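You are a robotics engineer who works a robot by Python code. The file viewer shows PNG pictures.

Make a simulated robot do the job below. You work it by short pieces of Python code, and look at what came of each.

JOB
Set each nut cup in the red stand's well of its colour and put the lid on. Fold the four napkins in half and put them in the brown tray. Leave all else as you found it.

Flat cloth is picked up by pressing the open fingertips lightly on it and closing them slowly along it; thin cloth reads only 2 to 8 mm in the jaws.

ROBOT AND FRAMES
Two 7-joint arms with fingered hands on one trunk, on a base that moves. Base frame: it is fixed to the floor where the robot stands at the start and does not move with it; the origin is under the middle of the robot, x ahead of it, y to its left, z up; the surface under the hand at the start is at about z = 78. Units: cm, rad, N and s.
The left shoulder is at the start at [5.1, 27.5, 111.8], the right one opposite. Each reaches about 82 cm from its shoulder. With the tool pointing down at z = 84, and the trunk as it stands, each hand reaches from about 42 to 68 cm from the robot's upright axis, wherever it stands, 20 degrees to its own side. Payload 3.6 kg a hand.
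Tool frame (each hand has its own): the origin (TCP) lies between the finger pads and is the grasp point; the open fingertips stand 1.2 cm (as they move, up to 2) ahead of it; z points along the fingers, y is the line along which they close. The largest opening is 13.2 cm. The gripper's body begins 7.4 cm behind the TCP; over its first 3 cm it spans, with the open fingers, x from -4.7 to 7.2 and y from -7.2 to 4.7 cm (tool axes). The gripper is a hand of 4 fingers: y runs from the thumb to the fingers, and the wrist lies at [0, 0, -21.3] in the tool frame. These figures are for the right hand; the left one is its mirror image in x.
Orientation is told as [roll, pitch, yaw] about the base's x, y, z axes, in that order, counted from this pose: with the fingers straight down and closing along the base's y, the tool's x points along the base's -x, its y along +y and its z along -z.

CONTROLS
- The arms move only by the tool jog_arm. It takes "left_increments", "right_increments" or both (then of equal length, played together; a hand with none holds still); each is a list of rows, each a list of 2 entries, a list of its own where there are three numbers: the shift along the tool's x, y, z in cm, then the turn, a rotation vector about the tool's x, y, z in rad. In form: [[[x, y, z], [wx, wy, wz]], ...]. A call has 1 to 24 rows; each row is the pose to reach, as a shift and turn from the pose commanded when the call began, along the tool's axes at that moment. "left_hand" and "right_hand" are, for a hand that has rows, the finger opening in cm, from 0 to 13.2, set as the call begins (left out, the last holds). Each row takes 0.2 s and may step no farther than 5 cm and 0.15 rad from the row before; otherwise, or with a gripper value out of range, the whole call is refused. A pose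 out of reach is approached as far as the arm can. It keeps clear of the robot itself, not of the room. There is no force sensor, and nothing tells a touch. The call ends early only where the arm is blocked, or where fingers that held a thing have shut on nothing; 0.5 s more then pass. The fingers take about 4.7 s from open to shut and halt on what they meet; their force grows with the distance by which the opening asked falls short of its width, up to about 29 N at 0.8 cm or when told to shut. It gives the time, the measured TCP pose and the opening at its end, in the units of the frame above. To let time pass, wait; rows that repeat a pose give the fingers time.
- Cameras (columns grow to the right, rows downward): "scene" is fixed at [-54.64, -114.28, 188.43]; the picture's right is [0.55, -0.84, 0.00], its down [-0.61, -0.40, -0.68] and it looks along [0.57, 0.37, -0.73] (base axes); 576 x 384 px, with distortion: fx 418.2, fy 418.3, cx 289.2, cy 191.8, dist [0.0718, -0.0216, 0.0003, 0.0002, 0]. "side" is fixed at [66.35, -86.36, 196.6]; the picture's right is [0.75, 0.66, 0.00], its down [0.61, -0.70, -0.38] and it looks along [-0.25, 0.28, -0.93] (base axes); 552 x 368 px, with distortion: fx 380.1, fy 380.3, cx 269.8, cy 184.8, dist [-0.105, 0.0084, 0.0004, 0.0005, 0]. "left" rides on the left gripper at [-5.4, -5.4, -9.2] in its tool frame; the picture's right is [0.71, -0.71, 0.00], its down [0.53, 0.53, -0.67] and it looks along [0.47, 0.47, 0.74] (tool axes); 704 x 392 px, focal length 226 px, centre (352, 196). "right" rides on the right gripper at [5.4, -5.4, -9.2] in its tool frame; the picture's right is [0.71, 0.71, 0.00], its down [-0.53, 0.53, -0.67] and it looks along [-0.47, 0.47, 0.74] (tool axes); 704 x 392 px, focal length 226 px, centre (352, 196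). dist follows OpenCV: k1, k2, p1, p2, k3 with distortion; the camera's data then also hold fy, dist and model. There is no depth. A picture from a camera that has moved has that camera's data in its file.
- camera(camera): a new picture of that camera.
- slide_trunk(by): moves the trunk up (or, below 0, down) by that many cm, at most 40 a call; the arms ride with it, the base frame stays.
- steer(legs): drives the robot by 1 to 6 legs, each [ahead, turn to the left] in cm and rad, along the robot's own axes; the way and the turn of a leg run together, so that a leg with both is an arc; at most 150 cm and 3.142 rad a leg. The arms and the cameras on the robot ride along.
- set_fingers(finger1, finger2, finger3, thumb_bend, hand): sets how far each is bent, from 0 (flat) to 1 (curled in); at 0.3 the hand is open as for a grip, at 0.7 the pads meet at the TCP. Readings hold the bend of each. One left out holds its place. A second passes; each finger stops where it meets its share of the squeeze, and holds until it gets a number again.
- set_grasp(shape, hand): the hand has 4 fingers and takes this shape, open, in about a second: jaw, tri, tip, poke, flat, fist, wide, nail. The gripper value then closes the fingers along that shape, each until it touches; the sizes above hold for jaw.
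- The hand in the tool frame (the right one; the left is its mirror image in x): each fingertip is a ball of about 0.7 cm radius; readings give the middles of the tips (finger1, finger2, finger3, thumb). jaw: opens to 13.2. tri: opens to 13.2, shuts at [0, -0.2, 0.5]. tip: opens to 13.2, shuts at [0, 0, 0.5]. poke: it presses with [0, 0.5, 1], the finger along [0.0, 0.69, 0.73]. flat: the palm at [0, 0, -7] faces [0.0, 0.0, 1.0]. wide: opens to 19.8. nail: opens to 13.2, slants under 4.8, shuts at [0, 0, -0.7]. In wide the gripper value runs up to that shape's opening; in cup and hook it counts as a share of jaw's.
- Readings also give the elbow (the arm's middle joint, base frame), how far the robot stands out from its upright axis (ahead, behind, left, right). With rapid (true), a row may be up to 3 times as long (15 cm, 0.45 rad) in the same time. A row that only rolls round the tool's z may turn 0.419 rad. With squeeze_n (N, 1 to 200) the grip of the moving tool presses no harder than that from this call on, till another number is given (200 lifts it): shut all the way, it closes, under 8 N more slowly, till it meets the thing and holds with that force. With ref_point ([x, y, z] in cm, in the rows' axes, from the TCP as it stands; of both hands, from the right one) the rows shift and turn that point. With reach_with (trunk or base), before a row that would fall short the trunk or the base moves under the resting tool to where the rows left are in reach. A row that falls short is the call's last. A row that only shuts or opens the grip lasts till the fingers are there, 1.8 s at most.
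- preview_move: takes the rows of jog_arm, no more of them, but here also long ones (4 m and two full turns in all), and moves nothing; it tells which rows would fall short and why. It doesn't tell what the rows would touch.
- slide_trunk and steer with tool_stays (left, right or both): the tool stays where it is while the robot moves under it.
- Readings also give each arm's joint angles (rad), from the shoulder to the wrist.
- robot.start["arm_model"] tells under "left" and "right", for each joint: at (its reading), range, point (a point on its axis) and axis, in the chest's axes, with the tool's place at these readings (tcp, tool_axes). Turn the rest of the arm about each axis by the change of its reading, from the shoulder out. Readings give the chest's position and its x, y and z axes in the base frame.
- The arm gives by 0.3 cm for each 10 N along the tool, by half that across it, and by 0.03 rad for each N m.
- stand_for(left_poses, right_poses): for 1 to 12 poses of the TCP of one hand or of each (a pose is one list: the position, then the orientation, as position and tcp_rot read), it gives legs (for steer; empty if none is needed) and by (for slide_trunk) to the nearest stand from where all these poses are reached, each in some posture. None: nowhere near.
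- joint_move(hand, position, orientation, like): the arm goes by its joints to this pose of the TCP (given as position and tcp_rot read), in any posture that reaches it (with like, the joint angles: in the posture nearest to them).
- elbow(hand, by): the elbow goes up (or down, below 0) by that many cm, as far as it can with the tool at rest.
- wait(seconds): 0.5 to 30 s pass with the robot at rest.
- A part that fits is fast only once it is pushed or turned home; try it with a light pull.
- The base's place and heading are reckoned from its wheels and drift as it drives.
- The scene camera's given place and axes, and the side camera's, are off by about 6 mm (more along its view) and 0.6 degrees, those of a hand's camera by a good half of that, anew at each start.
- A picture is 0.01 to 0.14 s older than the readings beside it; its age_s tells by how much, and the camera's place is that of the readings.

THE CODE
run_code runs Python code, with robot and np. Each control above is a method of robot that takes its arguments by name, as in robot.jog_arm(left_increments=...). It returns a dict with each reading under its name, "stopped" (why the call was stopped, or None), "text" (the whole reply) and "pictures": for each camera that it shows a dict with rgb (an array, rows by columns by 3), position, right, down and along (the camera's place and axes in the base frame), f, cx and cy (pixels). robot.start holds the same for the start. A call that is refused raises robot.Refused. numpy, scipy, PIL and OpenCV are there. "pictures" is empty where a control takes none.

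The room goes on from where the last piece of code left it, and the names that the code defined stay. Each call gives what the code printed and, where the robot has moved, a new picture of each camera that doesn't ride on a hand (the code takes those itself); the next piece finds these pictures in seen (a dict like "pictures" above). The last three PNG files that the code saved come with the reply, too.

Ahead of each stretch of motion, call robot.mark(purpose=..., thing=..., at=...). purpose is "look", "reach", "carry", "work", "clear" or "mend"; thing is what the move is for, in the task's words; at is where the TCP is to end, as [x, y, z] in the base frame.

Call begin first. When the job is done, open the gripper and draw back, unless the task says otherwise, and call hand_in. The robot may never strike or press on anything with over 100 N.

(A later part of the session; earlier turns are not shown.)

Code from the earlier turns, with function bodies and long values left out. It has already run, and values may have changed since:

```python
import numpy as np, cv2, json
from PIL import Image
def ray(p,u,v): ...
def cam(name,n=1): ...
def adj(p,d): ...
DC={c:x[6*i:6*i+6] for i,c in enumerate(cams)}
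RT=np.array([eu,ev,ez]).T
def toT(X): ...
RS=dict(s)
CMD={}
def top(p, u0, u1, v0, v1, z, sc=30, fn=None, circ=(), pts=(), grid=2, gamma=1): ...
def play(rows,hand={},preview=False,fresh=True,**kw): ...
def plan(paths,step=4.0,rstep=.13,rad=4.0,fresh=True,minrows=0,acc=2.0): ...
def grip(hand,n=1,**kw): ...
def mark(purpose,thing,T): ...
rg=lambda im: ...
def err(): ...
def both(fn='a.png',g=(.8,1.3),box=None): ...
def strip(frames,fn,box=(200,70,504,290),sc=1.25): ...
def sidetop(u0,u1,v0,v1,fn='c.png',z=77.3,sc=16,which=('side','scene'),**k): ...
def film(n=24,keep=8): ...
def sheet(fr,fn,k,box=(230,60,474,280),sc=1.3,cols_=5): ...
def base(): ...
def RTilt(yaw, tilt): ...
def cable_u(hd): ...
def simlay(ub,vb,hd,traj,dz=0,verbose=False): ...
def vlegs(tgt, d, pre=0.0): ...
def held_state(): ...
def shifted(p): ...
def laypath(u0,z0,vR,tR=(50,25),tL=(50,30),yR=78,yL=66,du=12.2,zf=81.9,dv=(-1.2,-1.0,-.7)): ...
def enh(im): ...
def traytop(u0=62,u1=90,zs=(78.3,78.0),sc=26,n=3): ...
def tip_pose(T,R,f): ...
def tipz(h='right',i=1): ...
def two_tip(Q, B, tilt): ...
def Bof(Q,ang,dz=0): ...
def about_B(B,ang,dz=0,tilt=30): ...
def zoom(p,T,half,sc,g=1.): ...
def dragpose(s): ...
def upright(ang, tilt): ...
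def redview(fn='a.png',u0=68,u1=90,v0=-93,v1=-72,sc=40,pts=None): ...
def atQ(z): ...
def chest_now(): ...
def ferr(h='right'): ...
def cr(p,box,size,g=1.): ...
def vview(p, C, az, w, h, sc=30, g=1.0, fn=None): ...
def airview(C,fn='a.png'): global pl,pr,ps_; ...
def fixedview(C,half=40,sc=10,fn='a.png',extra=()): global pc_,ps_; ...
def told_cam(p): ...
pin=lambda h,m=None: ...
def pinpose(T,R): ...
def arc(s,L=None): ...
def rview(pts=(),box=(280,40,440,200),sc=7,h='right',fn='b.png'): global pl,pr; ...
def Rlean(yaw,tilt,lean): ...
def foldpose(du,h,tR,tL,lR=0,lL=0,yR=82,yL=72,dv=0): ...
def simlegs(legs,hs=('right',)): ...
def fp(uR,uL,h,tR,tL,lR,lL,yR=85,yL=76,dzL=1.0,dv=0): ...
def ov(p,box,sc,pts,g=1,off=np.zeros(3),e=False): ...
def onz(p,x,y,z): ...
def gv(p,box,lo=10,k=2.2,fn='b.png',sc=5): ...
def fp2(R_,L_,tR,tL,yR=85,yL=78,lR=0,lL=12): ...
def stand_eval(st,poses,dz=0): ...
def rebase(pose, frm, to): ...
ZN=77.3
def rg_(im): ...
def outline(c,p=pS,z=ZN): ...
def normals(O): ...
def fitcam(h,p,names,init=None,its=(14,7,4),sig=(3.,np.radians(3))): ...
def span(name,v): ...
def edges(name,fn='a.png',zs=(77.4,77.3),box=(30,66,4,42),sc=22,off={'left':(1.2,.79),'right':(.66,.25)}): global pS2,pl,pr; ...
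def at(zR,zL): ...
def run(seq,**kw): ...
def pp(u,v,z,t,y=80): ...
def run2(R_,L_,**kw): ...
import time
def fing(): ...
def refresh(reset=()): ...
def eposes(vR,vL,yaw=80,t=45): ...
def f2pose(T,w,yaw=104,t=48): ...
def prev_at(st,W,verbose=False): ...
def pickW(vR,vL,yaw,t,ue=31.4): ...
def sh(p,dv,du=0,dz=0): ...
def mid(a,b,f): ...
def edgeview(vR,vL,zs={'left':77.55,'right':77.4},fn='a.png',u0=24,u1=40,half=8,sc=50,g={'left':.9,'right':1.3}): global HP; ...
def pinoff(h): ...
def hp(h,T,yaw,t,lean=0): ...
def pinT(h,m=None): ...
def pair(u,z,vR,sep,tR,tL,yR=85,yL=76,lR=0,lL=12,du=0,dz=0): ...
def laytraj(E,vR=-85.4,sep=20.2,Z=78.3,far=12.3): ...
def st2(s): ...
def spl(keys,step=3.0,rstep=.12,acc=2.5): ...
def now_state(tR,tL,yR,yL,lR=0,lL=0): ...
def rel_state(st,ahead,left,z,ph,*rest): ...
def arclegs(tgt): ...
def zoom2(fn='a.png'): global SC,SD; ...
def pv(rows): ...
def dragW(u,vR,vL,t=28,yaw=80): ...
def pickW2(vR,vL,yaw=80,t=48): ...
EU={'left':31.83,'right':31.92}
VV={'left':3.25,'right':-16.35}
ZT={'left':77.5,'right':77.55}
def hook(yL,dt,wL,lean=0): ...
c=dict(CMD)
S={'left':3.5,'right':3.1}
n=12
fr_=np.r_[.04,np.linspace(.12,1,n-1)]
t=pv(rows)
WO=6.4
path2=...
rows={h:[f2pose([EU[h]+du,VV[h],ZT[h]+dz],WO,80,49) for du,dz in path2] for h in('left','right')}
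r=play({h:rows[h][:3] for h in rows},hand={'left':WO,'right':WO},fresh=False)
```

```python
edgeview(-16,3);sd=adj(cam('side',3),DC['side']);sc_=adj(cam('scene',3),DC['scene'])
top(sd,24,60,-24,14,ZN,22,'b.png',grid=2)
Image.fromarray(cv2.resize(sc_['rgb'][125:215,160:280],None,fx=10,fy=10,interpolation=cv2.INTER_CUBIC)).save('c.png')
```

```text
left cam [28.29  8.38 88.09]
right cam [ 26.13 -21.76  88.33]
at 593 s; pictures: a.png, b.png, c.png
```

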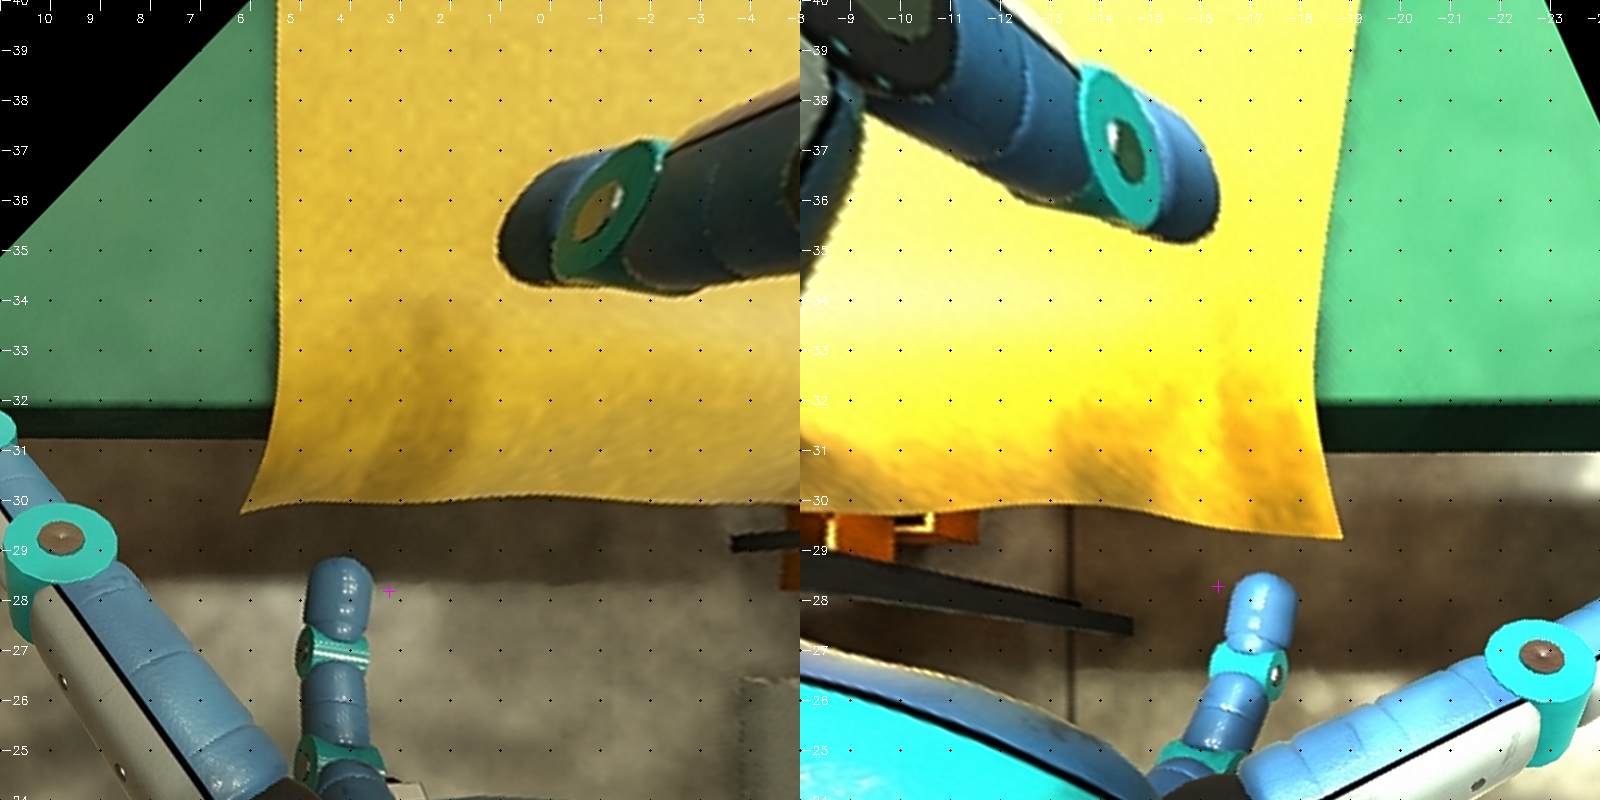

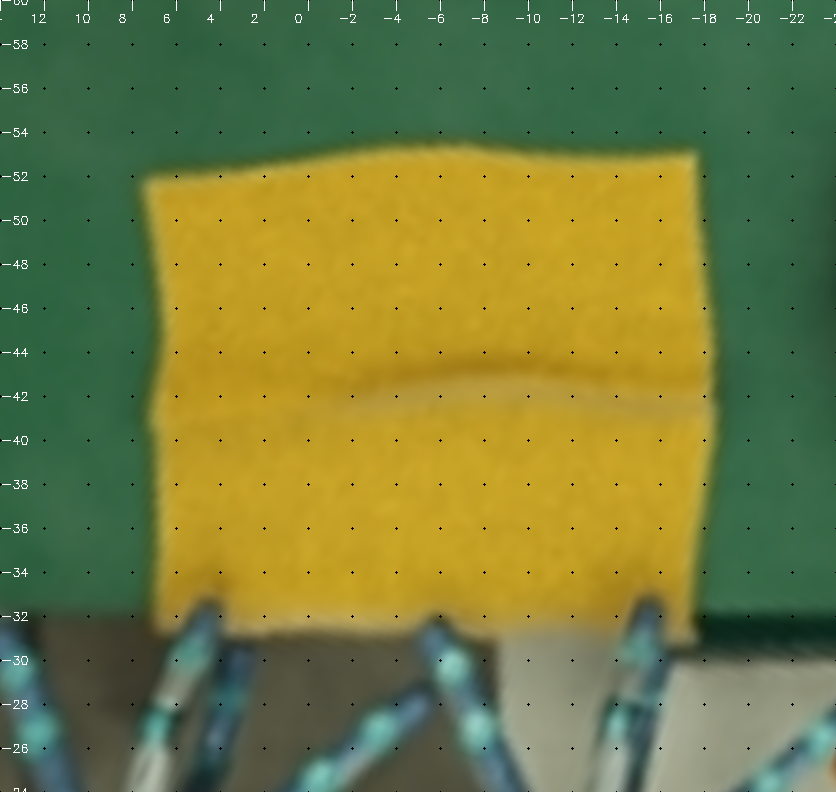

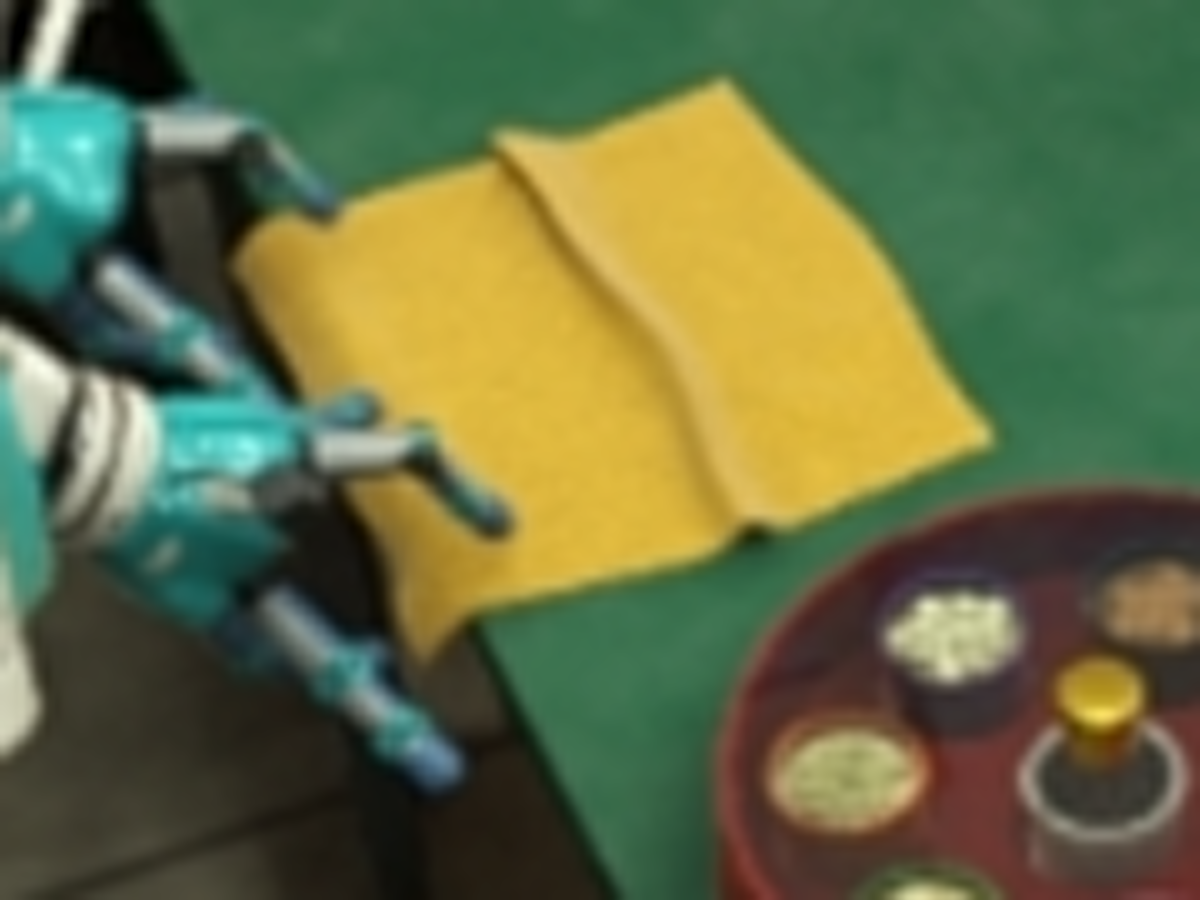

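```python
o,d=ray(sc_,201.9,191);o=toT(o);d=RT.T@d;print('right corner',o+d*(-17.45-o[1])/d[1])
WO=7.5
path2=[(-3.5,-2.9),(-3.2,-3.1),(-2.5,-3.15),(-1.7,-3.15),(-.8,-3.05),(-.8,-2.3),(-.88,-1.3),(-.88,-.4),(-.82,.25),(-.75,.45)]
rows={h:[f2pose([EU[h]+du,VV[h],ZT[h]+dz],WO if i>1 else 6.4+.55*(i+.5),80,49) for i,(du,dz) in enumerate(path2)] for h in('left','right')}
t=pv(rows);print(t)
if 'every row' in t:
    r=play(rows,hand={'left':WO,'right':WO},fresh=False);print(r['stopped'],RS['left_width'],RS['right_width']);ferr('left');ferr('right');pb=both('c.png',g=(.9,1.2))
```

```text
right corner [ 29.86 -17.45  75.82]
every row is in reach
None 7.51 7.48
tips [[34.67, 12.14, 82.28], [31.14, 3.32, 77.92], [31.74, -6.25, 82.05], [37.0, 2.23, 84.57]] err [0.11 0.02 0.03] [-0.53 -0.27  0.14]
tips [[31.29, -26.26, 82.34], [31.25, -16.3, 77.97], [34.89, -7.67, 82.0], [36.84, -17.39, 84.7]] err [ 0.03  0.02 -0.04] [-0.07  0.03 -0.2 ]
at 596 s; pictures: scene, side, c.png
```

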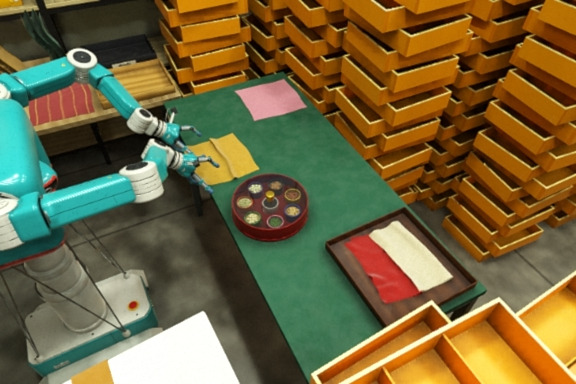

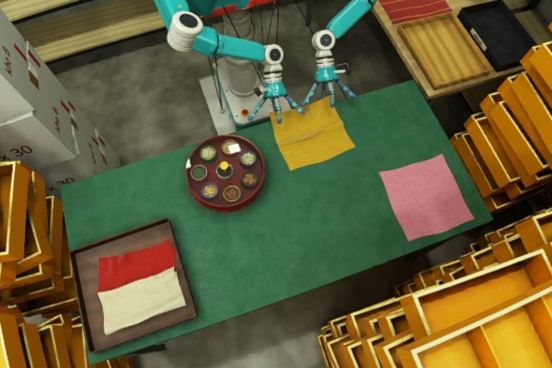

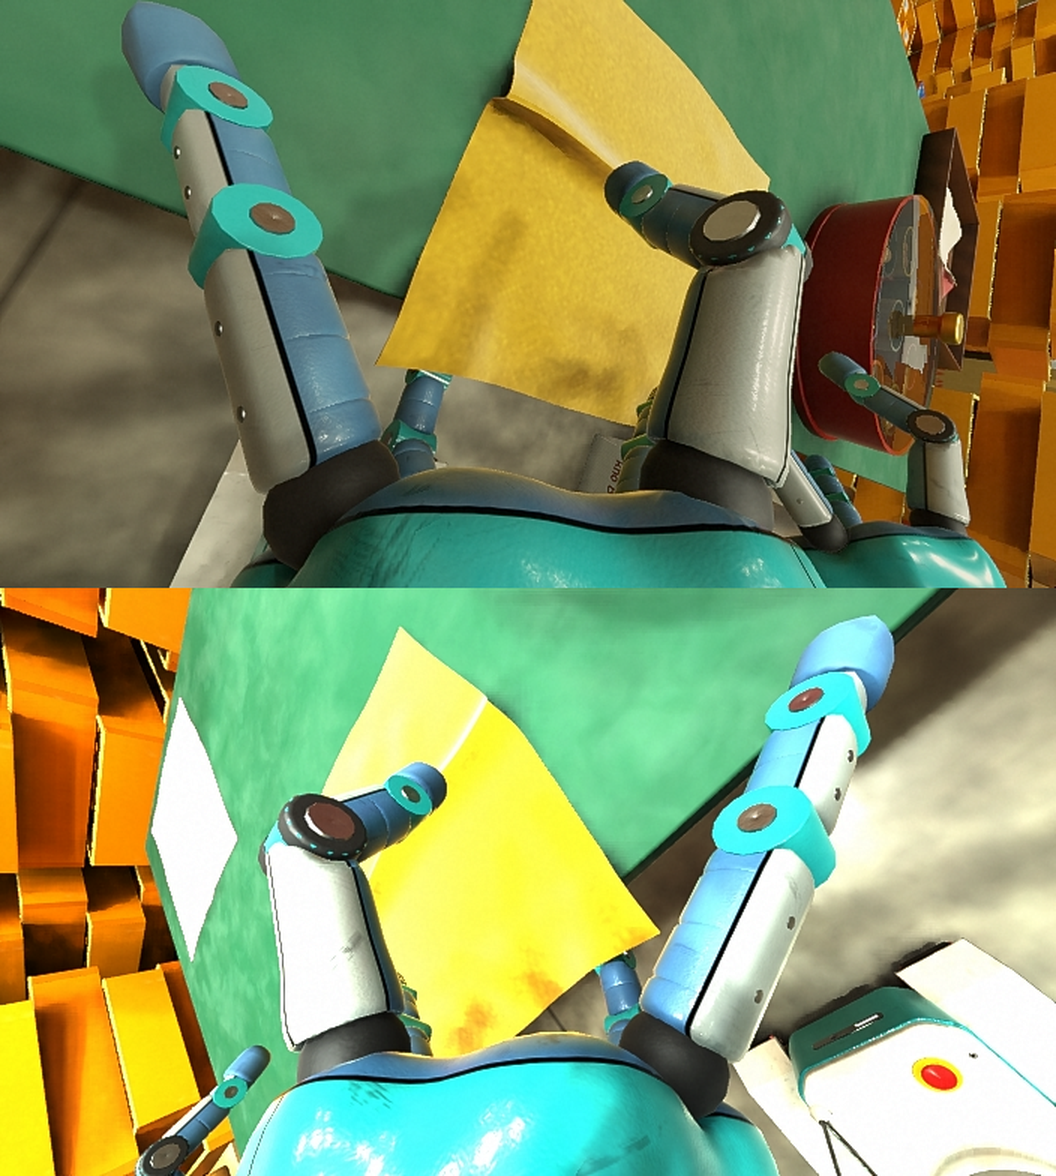

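```python
mark('reach','yellow napkin',toT(CMD['left'][0]))
r=grip({'left':0,'right':0},2,squeeze_n=15);print(r['stopped'],RS['left_width'],RS['right_width'],RS['clock']);fing()
for i in range(3):
    sep_=[np.linalg.norm(np.array(RS[h+'_fingertips'][1])-RS[h+'_fingertips'][3]) for h in('left','right')]
    if max(sep_)<1.55 or r['stopped']: break
    r=play({h:[CMD[h]]*2 for h in CMD},fresh=False);print(r['stopped'],RS['left_width'],RS['right_width'],RS['clock']);fing()
ferr('left');ferr('right');pb=both('c.png',box=(200,90,510,320),g=(.9,1.3))
```

```text
None 3.13 2.82 601.4
L [4.23, 0.52] [0.33, 0.15] R [4.09, 0.51] [0.47, 0.25] roll [-48.19, -48.53]
None 3.13 2.82 601.9
L [4.23, 0.52] [0.33, 0.15] R [4.09, 0.51] [0.47, 0.25] roll [-48.19, -48.53]
None 3.13 2.82 602.5
L [4.23, 0.52] [0.33, 0.15] R [4.09, 0.51] [0.47, 0.25] roll [-48.19, -48.53]
None 3.13 2.82 603.1
L [4.23, 0.52] [0.33, 0.15] R [4.09, 0.51] [0.47, 0.25] roll [-48.19, -48.53]
tips [[34.95, 11.54, 81.6], [31.16, 3.29, 77.97], [31.78, -5.86, 81.68], [33.45, 2.87, 81.12]] err [-0.03  0.02 -0.17] [-0.81 -0.15  0.1 ]
tips [[31.66, -25.45, 81.8], [31.19, -16.34, 78.1], [34.78, -8.04, 81.61], [33.38, -16.64, 80.98]] err [-0.19  0.06 -0.19] [-0.47  0.06 -0.32]
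at 604 s; pictures: scene, side, c.png
```

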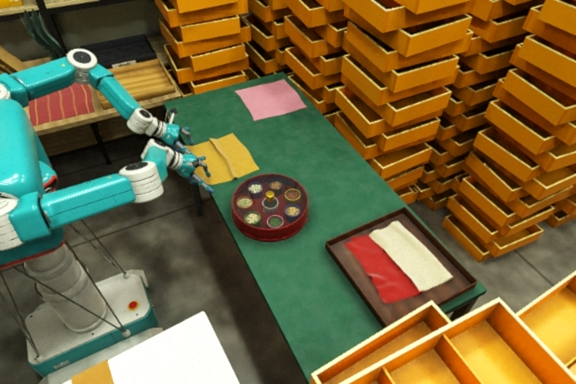

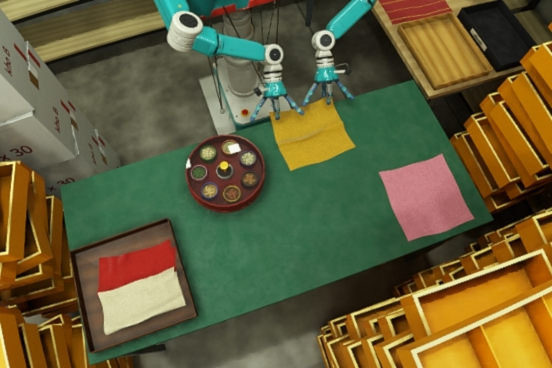

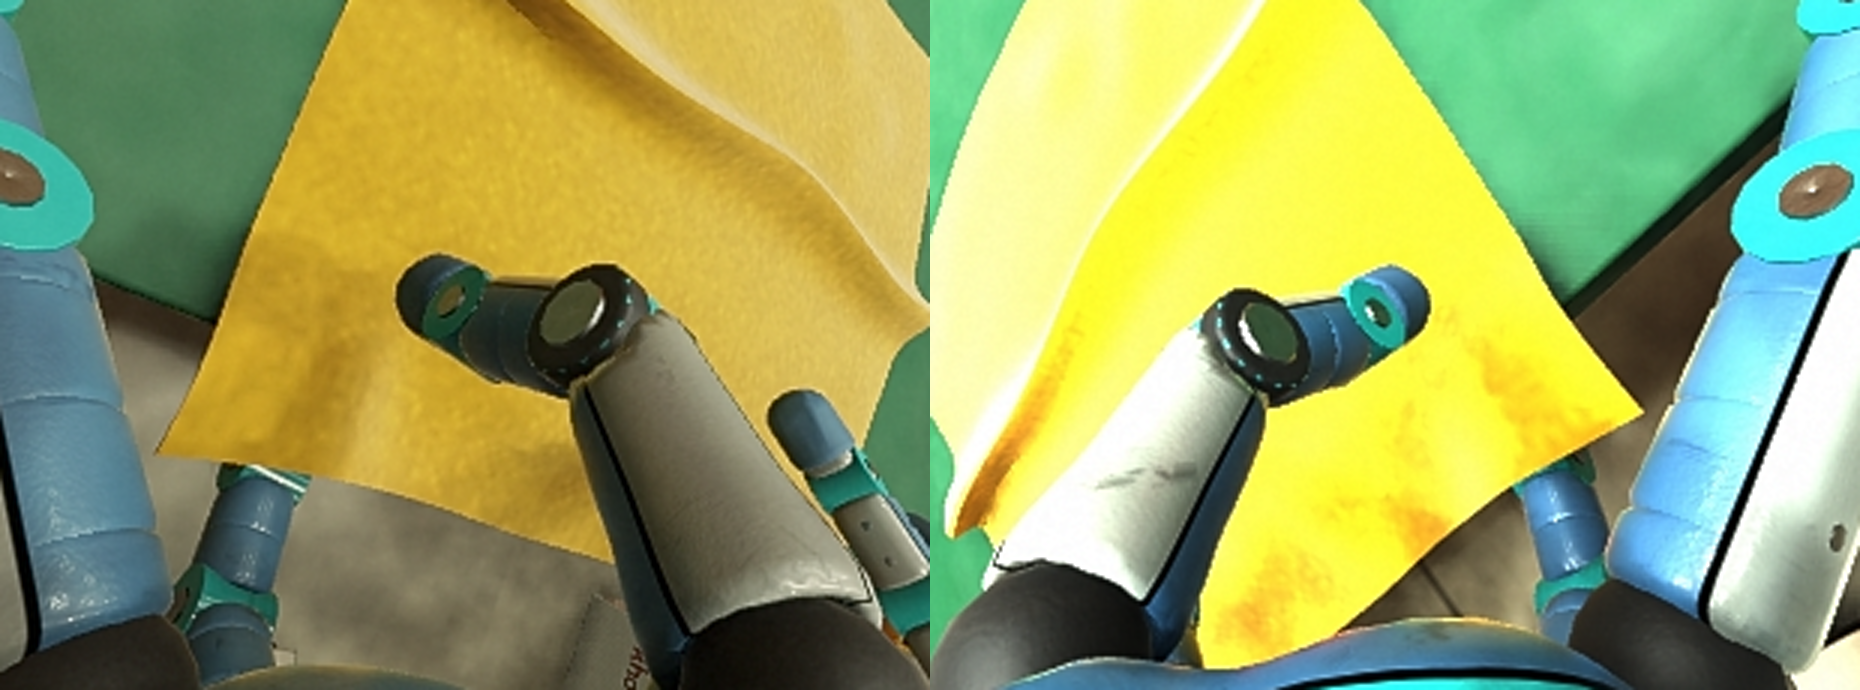

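```python
c=dict(CMD)
r=play({h:[sh(c[h],0,-.1,dz) for dz in(.35,.7,.9,.9,.9)] for h in c},fresh=False);print(r['stopped'],RS['left_width'],RS['right_width'],RS['clock']);fing()
ferr('left');ferr('right');pb=both('c.png',box=(200,90,510,320),g=(.9,1.3))
```

```text
None 1.05 1.02 607.3
L [2.51, 0.53] [0.08, 0.64] R [2.4, 0.53] [0.15, 0.49] roll [-48.53, -48.99]
tips [[34.75, 11.95, 82.97], [32.33, 3.02, 80.28], [31.31, -6.51, 83.13], [34.0, 2.76, 82.03]] err [ 0.09 -0.03 -0.03] [-0.47 -0.23  0.18]
tips [[31.17, -26.15, 83.24], [32.42, -16.6, 80.42], [34.61, -7.5, 83.0], [33.83, -16.92, 82.15]] err [-0.   -0.06 -0.01] [-0.01  0.03 -0.2 ]
at 608 s; pictures: scene, side, c.png
```

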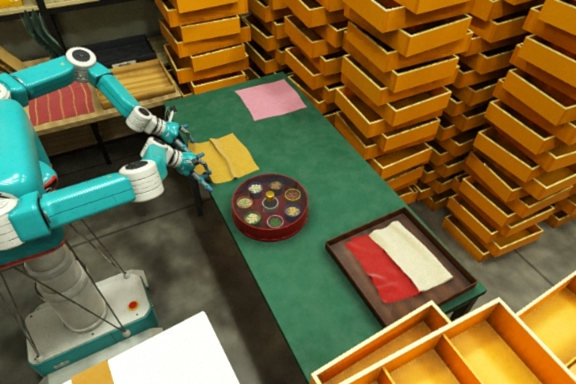

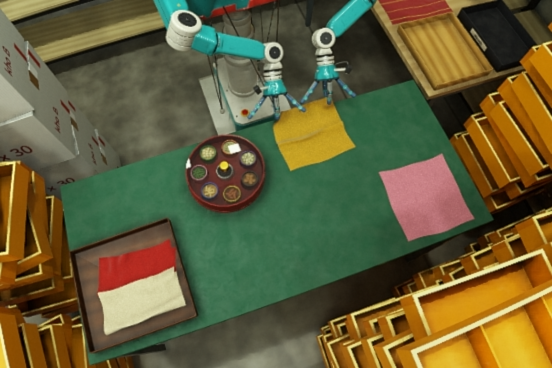

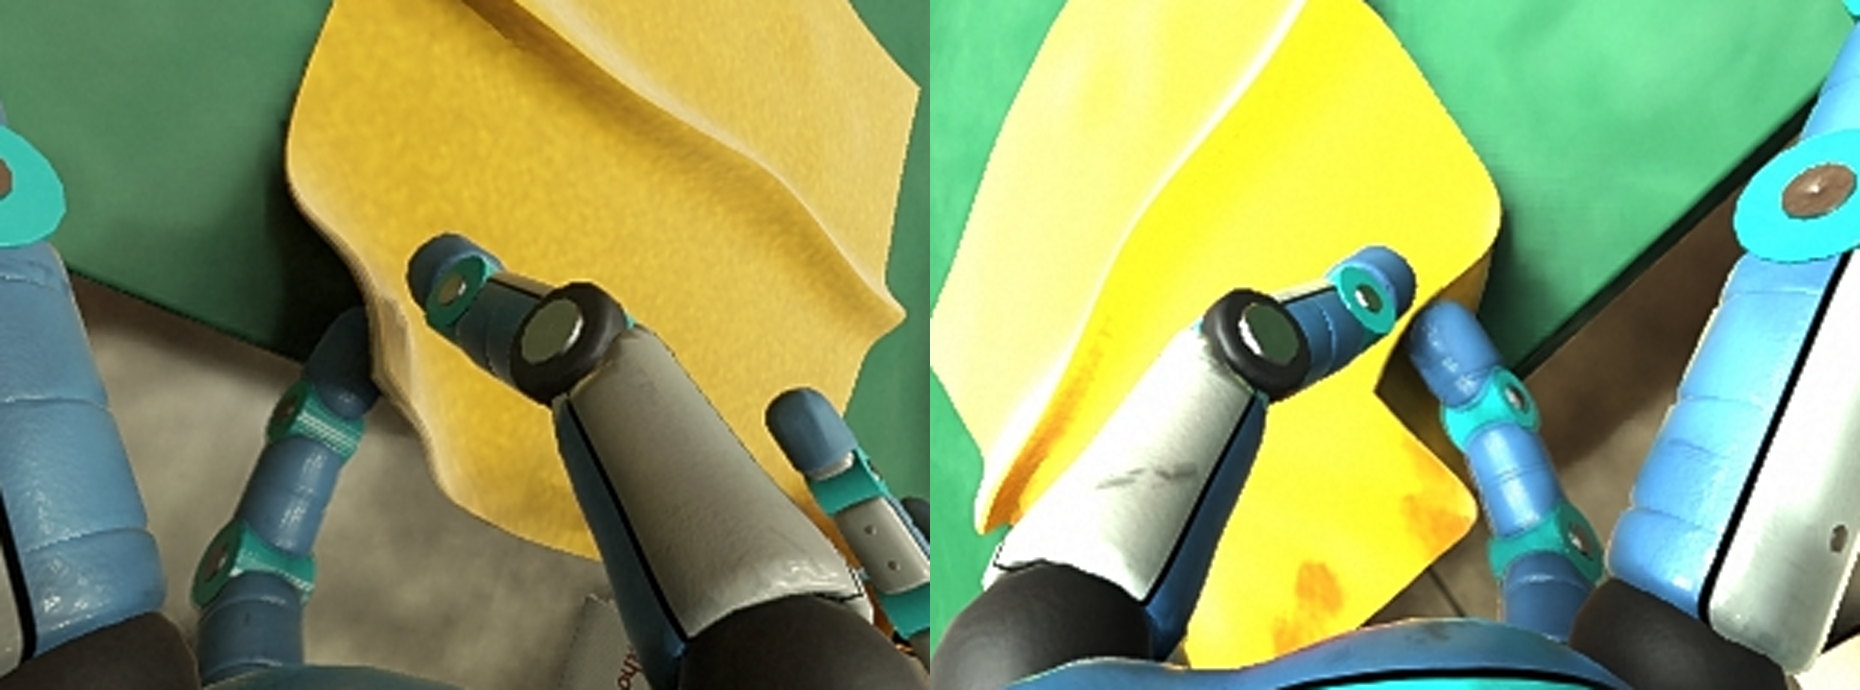

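```python
time.sleep(1);pb=both('c.png',box=(200,90,510,320),g=(.9,1.3));pb=both('a.png',g=(.9,1.2))
sd=adj(cam('side',3),DC['side']);sc_=adj(cam('scene',3),DC['scene'])
Image.fromarray(np.hstack([cv2.resize(sc_['rgb'][115:215,160:280],None,fx=7,fy=7,interpolation=cv2.INTER_CUBIC),cv2.resize(sd['rgb'][75:175,250:370],None,fx=7,fy=7,interpolation=cv2.INTER_CUBIC)])).save('b.png')
```

```text
at 614 s; pictures: c.png, a.png, b.png
```

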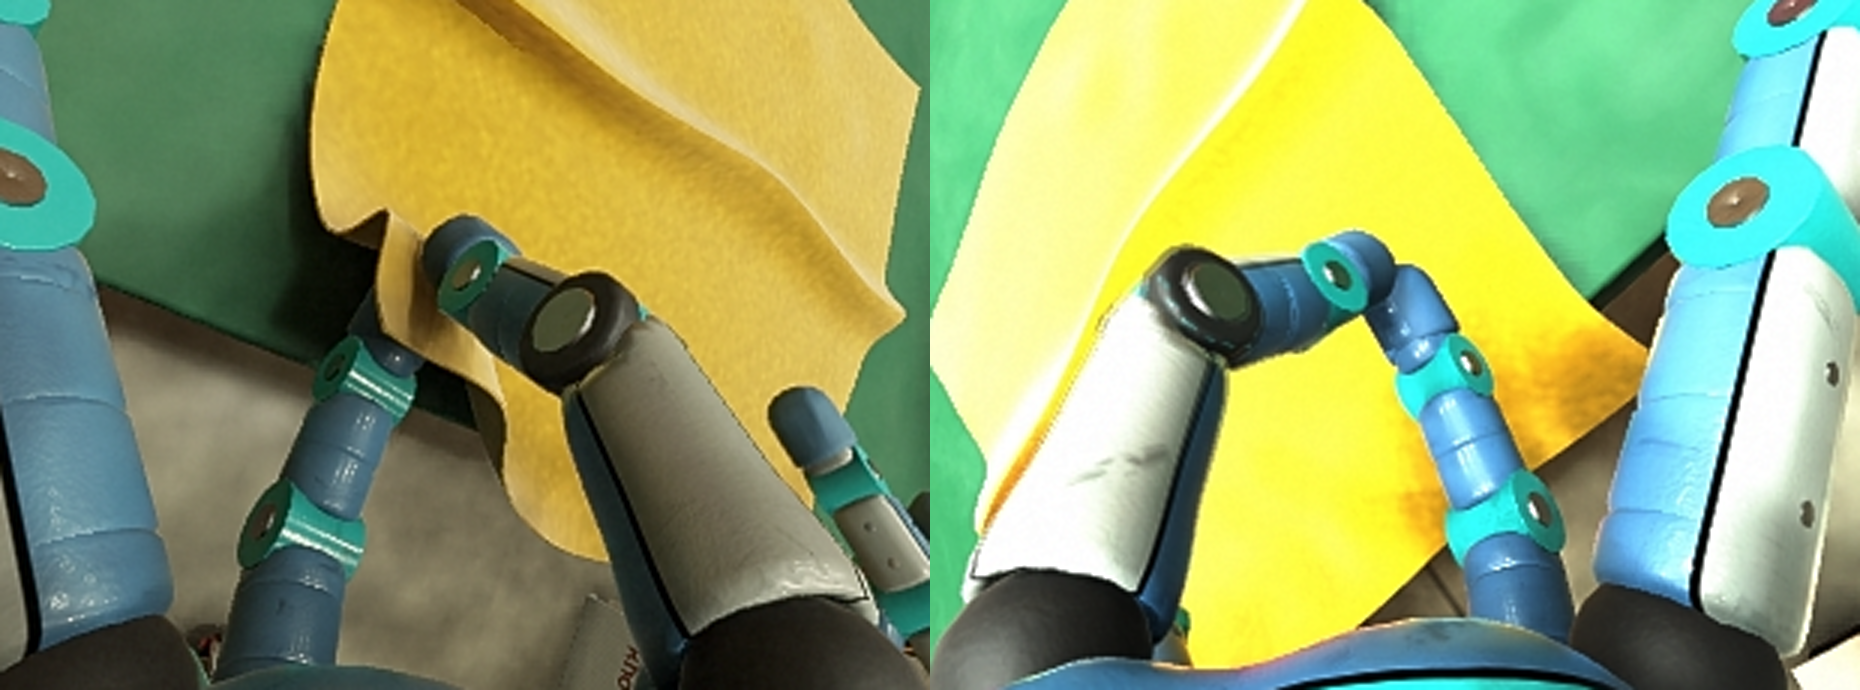

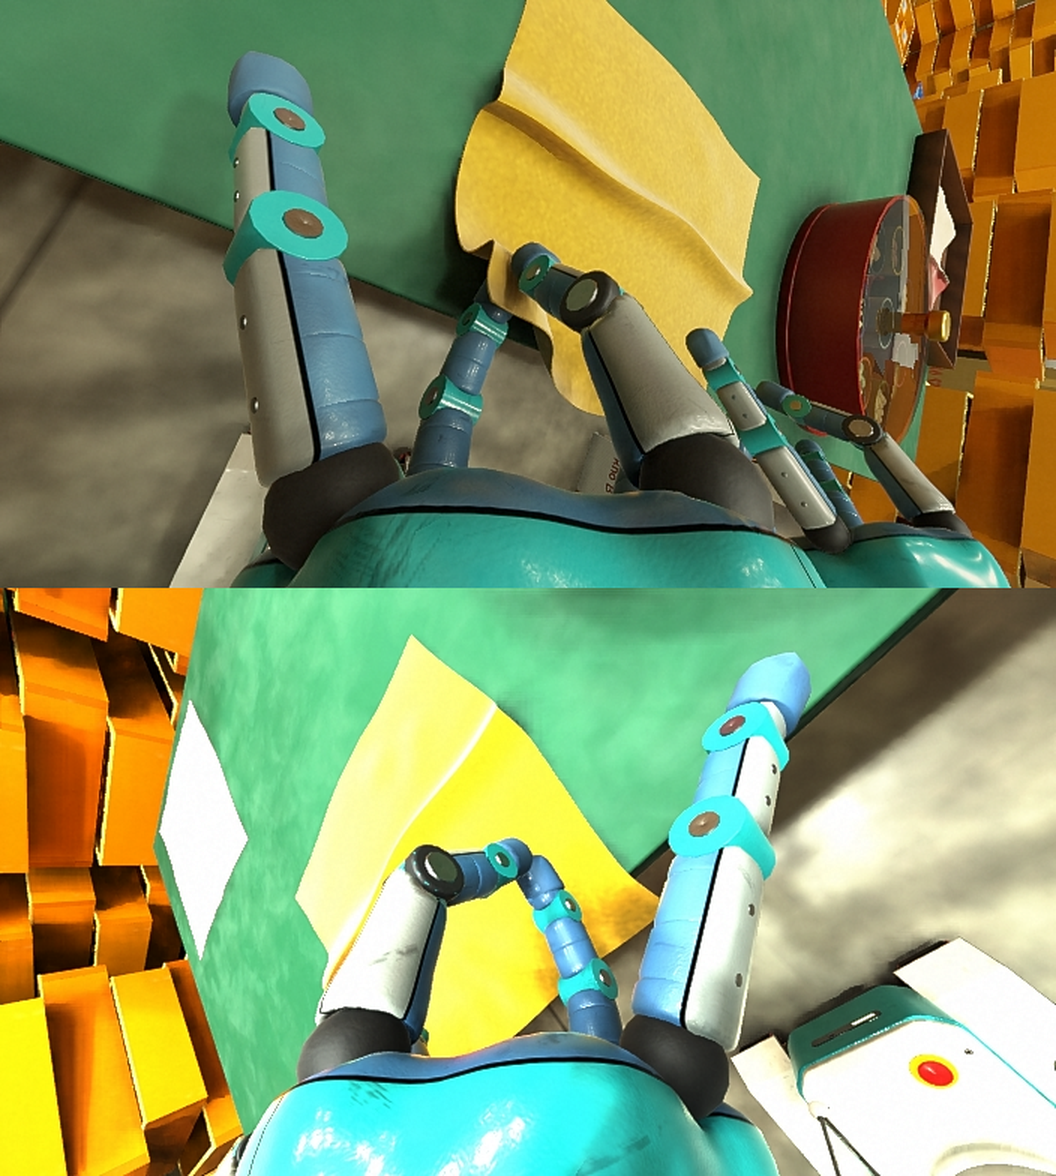

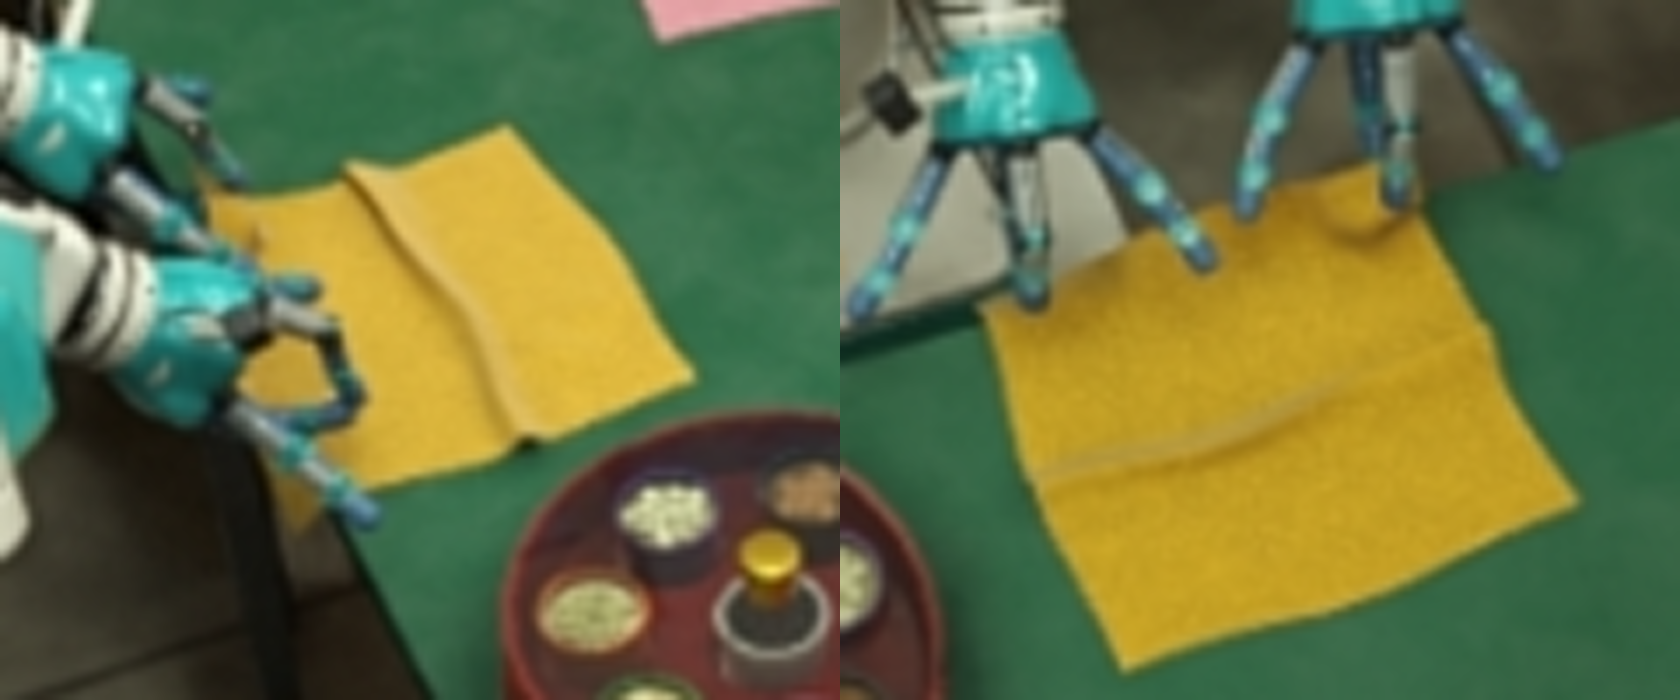

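```python
WO=6.4;h='right';vr=-16.2
W={'right':[f2pose([27.8,vr,78.5],WO,80,49),f2pose([27.9,vr,75.0],WO,80,50),f2pose([EU[h]-1.15,vr,74.9],WO,80,50)],'left':[sh(CMD['left'],.4,-1.2,-1.3)]}
rows=plan(W,step=1.5,rad=1.5,fresh=False,acc=2,minrows=12);t=pv(rows);print(len(rows[h]),t)
mark('mend','yellow napkin: take its right corner again',toT(rows[h][-1][0]))
n0=int(np.argmin([np.linalg.norm(p[0]-f2pose([28.3,vr,75.0],WO,80,50)[0]) for p in rows[h]]))+1
r=play({k:rows[k][:n0] for k in rows},hand={'right':WO},fresh=False);print(r['stopped'],RS['left_width'],RS['right_width'],RS['clock']);fing();ferr('left');ferr('right')
edgeview(-16,3);pb=both('c.png',g=(.9,1.2))
```

```text
14 every row is in reach
None 0.0 6.49 618.8
L [1.0, 0.72] [-0.27, 0.69] R [3.86, 0.53] [-3.92, 0.51] roll [-48.53, -49.9]
tips [[34.2, 11.19, 81.54], [32.6, 3.1, 80.27], [31.71, -4.36, 81.24], [33.42, 3.04, 81.25]] err [ 0.13  0.02 -0.08] [-0.47 -0.23  0.18]
tips [[28.45, -25.66, 78.92], [28.55, -16.23, 75.18], [31.6, -7.13, 79.05], [33.48, -17.05, 81.14]] err [ 0.07 -0.02 -0.06] [-0.1  -0.16  0.02]
left cam [30.59  8.64 91.59]
right cam [ 26.15 -21.59  88.69]
at 619 s; pictures: scene, side, a.png, c.png
```

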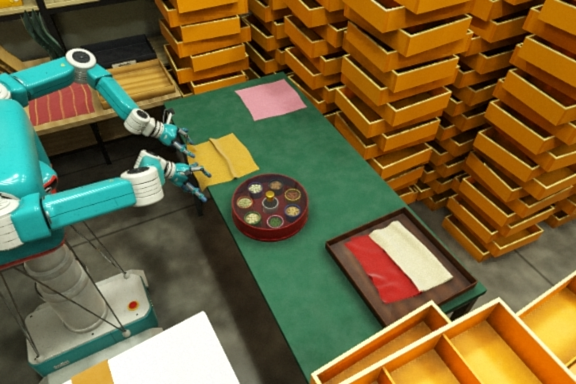

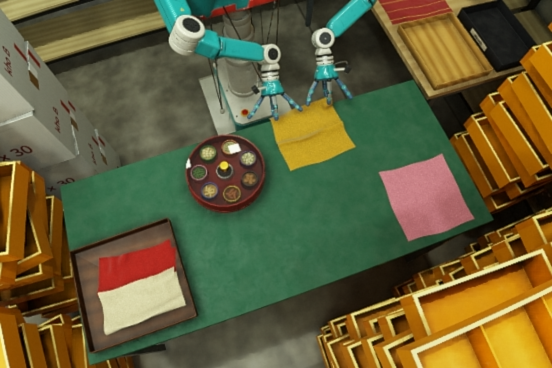

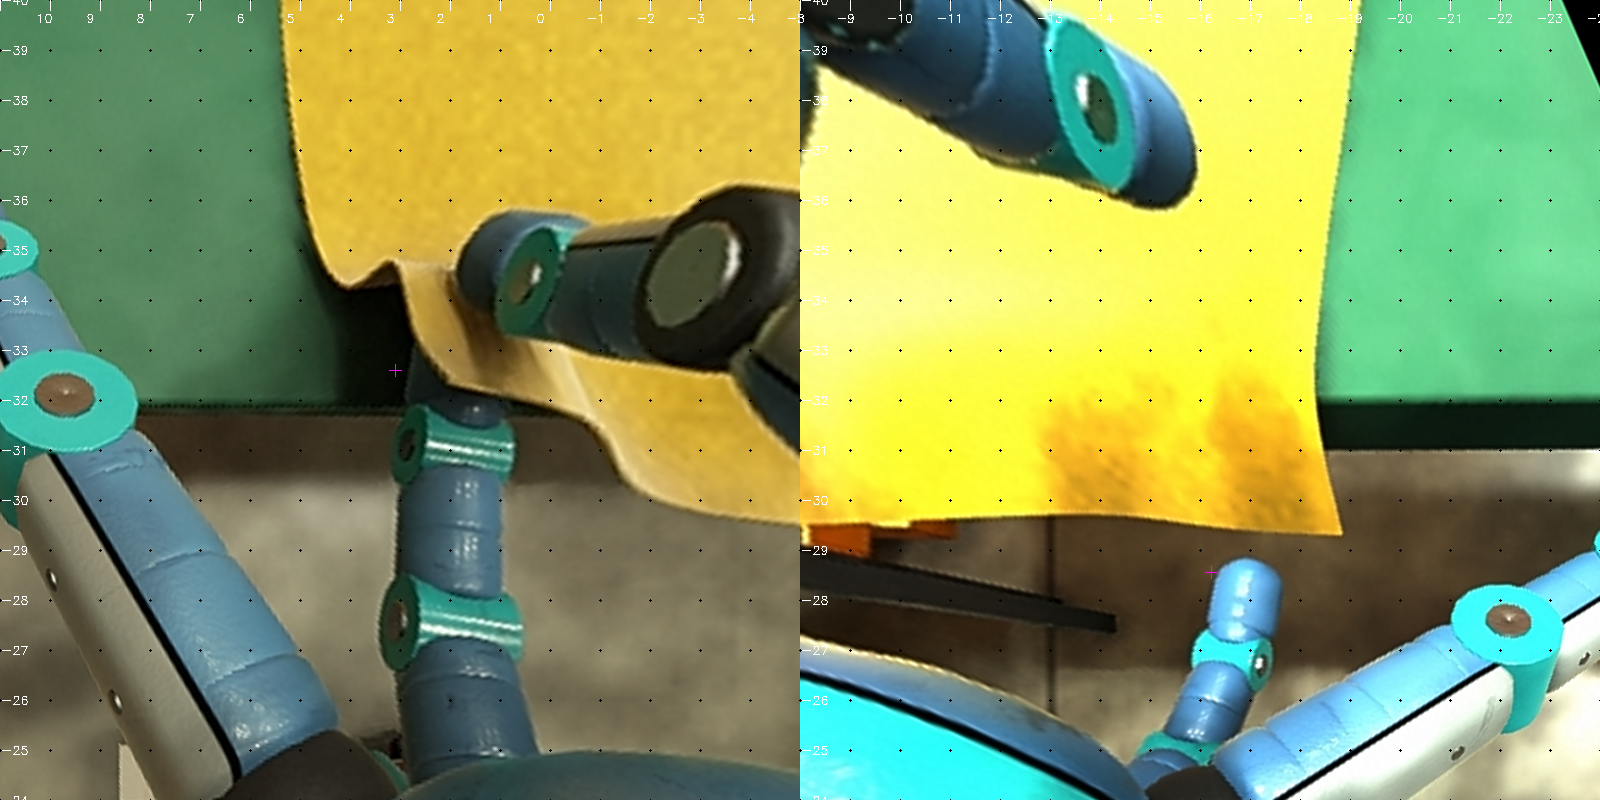

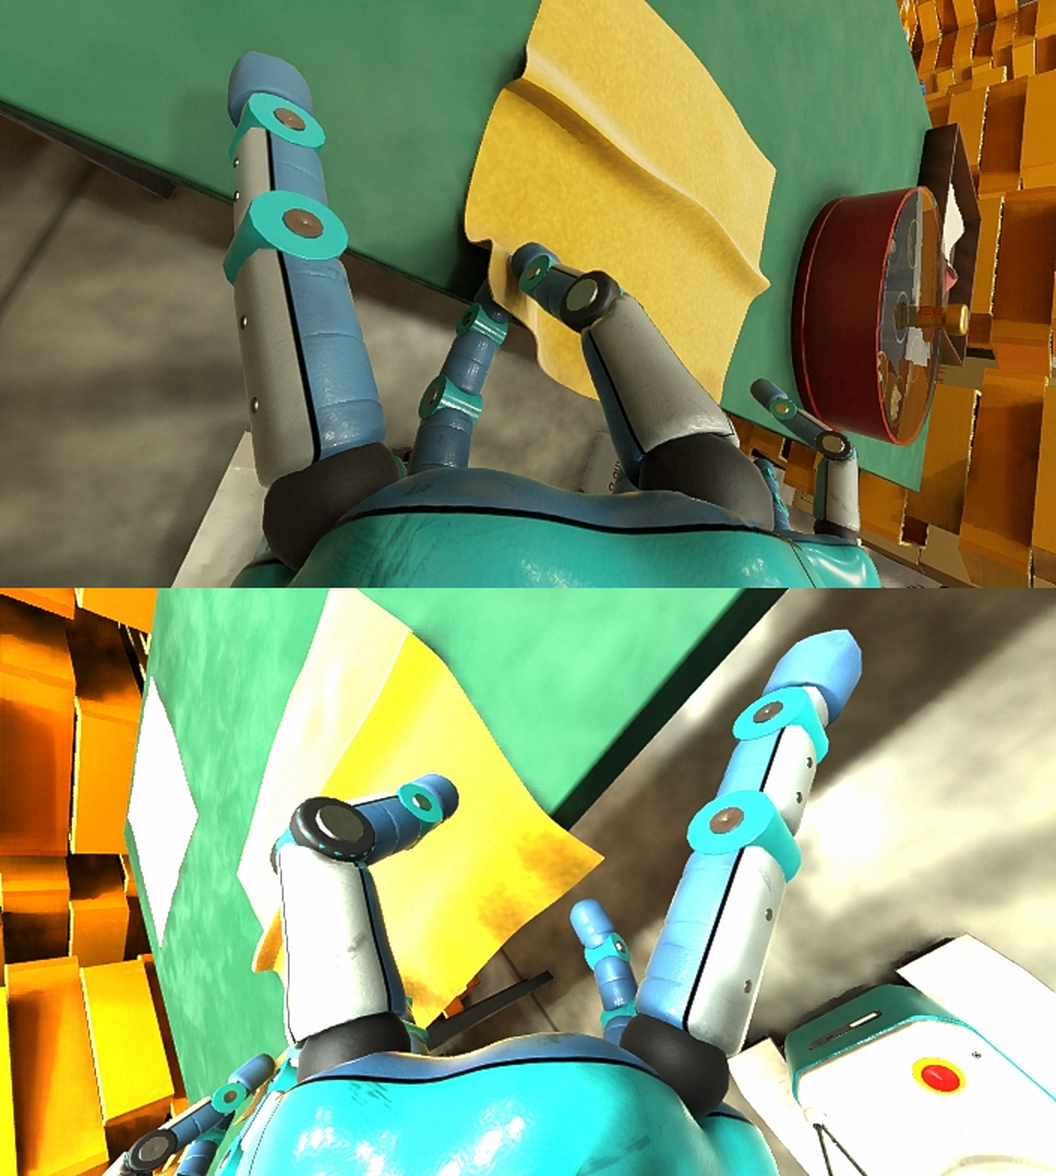

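```python
h='right'
r=play({h:[f2pose([EU[h]+du,vr,z],6.4,80,50) for du,z in((-3.0,74.95),(-2.3,74.85),(-1.6,74.85),(-1.15,74.95))]},fresh=False)
a=CMD[h];b_=f2pose([EU[h]-1.0,vr,ZT[h]+.8],3.5,80,50)
r=play({h:[mid(a,b_,f_) for f_ in(.15,.35,.55,.75,.9,1)]},hand={h:3.5},fresh=False);print(r['stopped'],RS['right_width'],RS['clock']);fing();ferr(h)
pb=both('c.png',box=(200,90,510,320),g=(.9,1.3))
```

```text
None 3.3 621.9
L [0.93, 0.66] [-0.27, 0.69] R [2.39, 0.48] [-2.41, 0.54] roll [-48.53, -50.02]
tips [[29.8, -25.72, 81.02], [30.95, -16.3, 78.35], [33.35, -7.34, 80.78], [34.05, -16.79, 81.99]] err [ 0.03 -0.01 -0.06] [ 0.02 -0.04 -0.03]
at 623 s; pictures: scene, side, c.png
```

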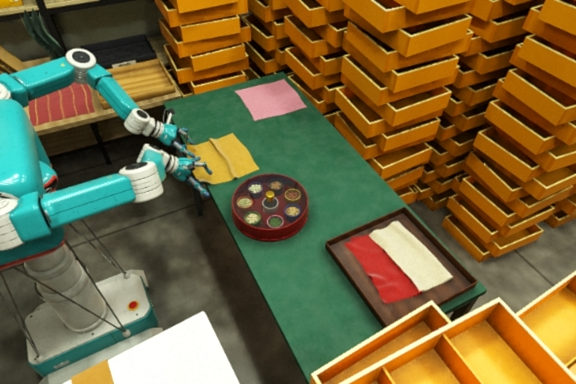

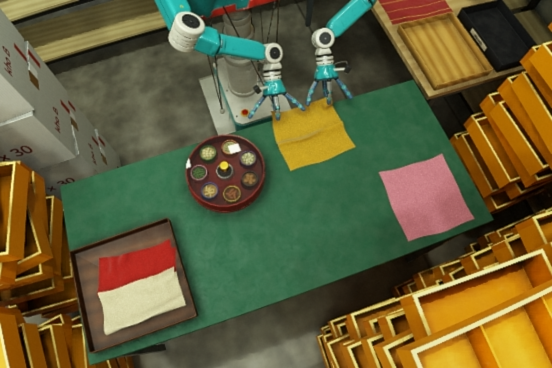

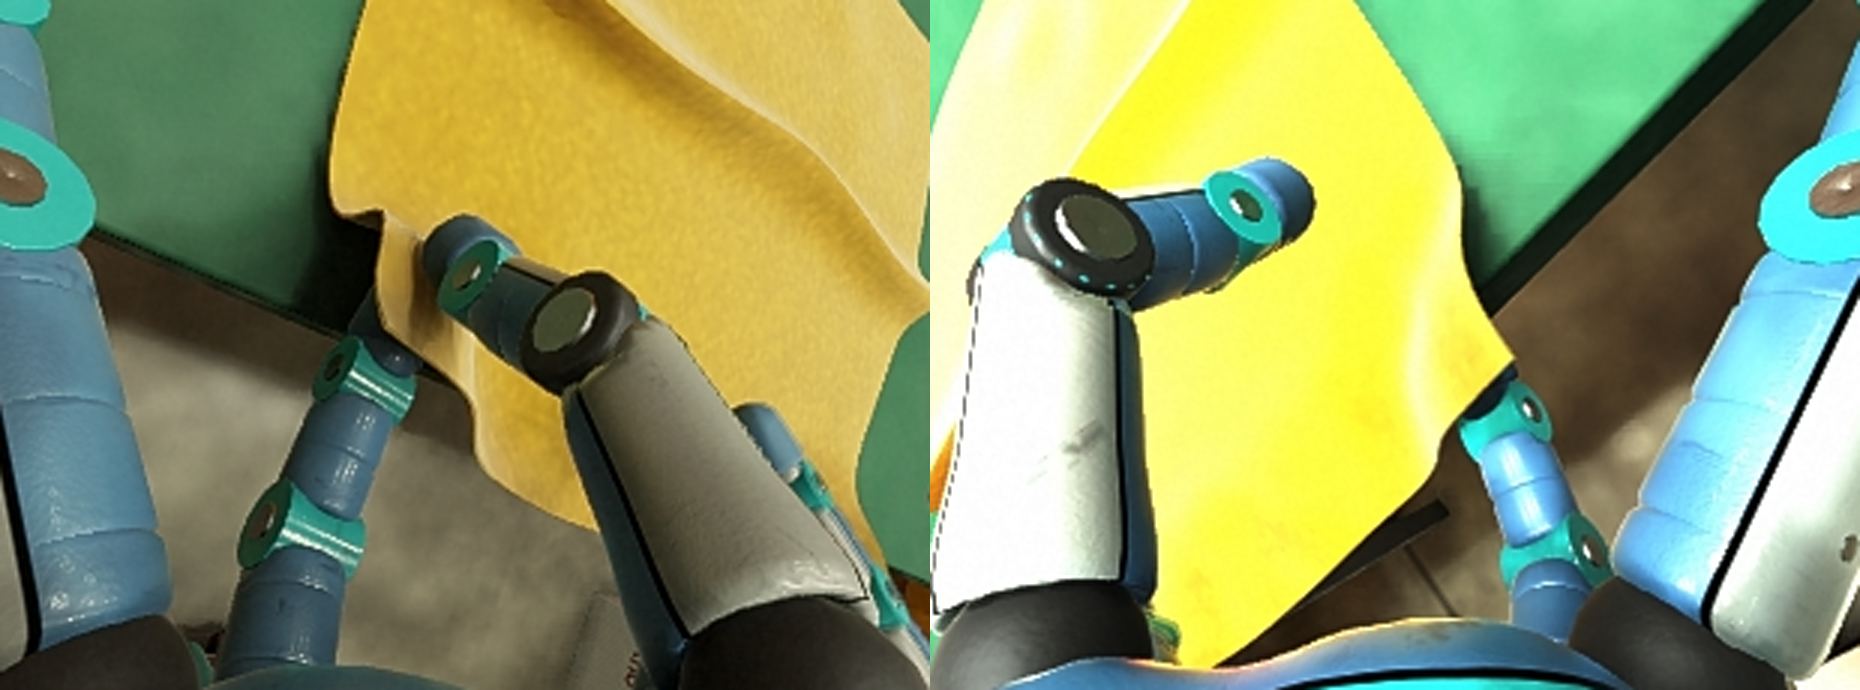

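```python
h='right';c=CMD[h]
r=play({h:[sh(c,dv,du,dz) for dv,du,dz in((.1,0,-.7),(.5,0,-1.3),(1.2,0,-1.3),(1.5,0,-.8),(1.5,.05,-.25),(1.5,.1,-.1))]},fresh=False);ferr(h)
pb=both('c.png',box=(200,90,510,320),g=(.9,1.3))
```

```text
tips [[29.83, -24.27, 80.94], [31.24, -14.73, 78.23], [33.18, -5.36, 81.02], [34.13, -15.29, 81.91]] err [ 0.01 -0.01 -0.04] [ 0.02 -0.11  0.06]
at 627 s; pictures: scene, side, c.png
```

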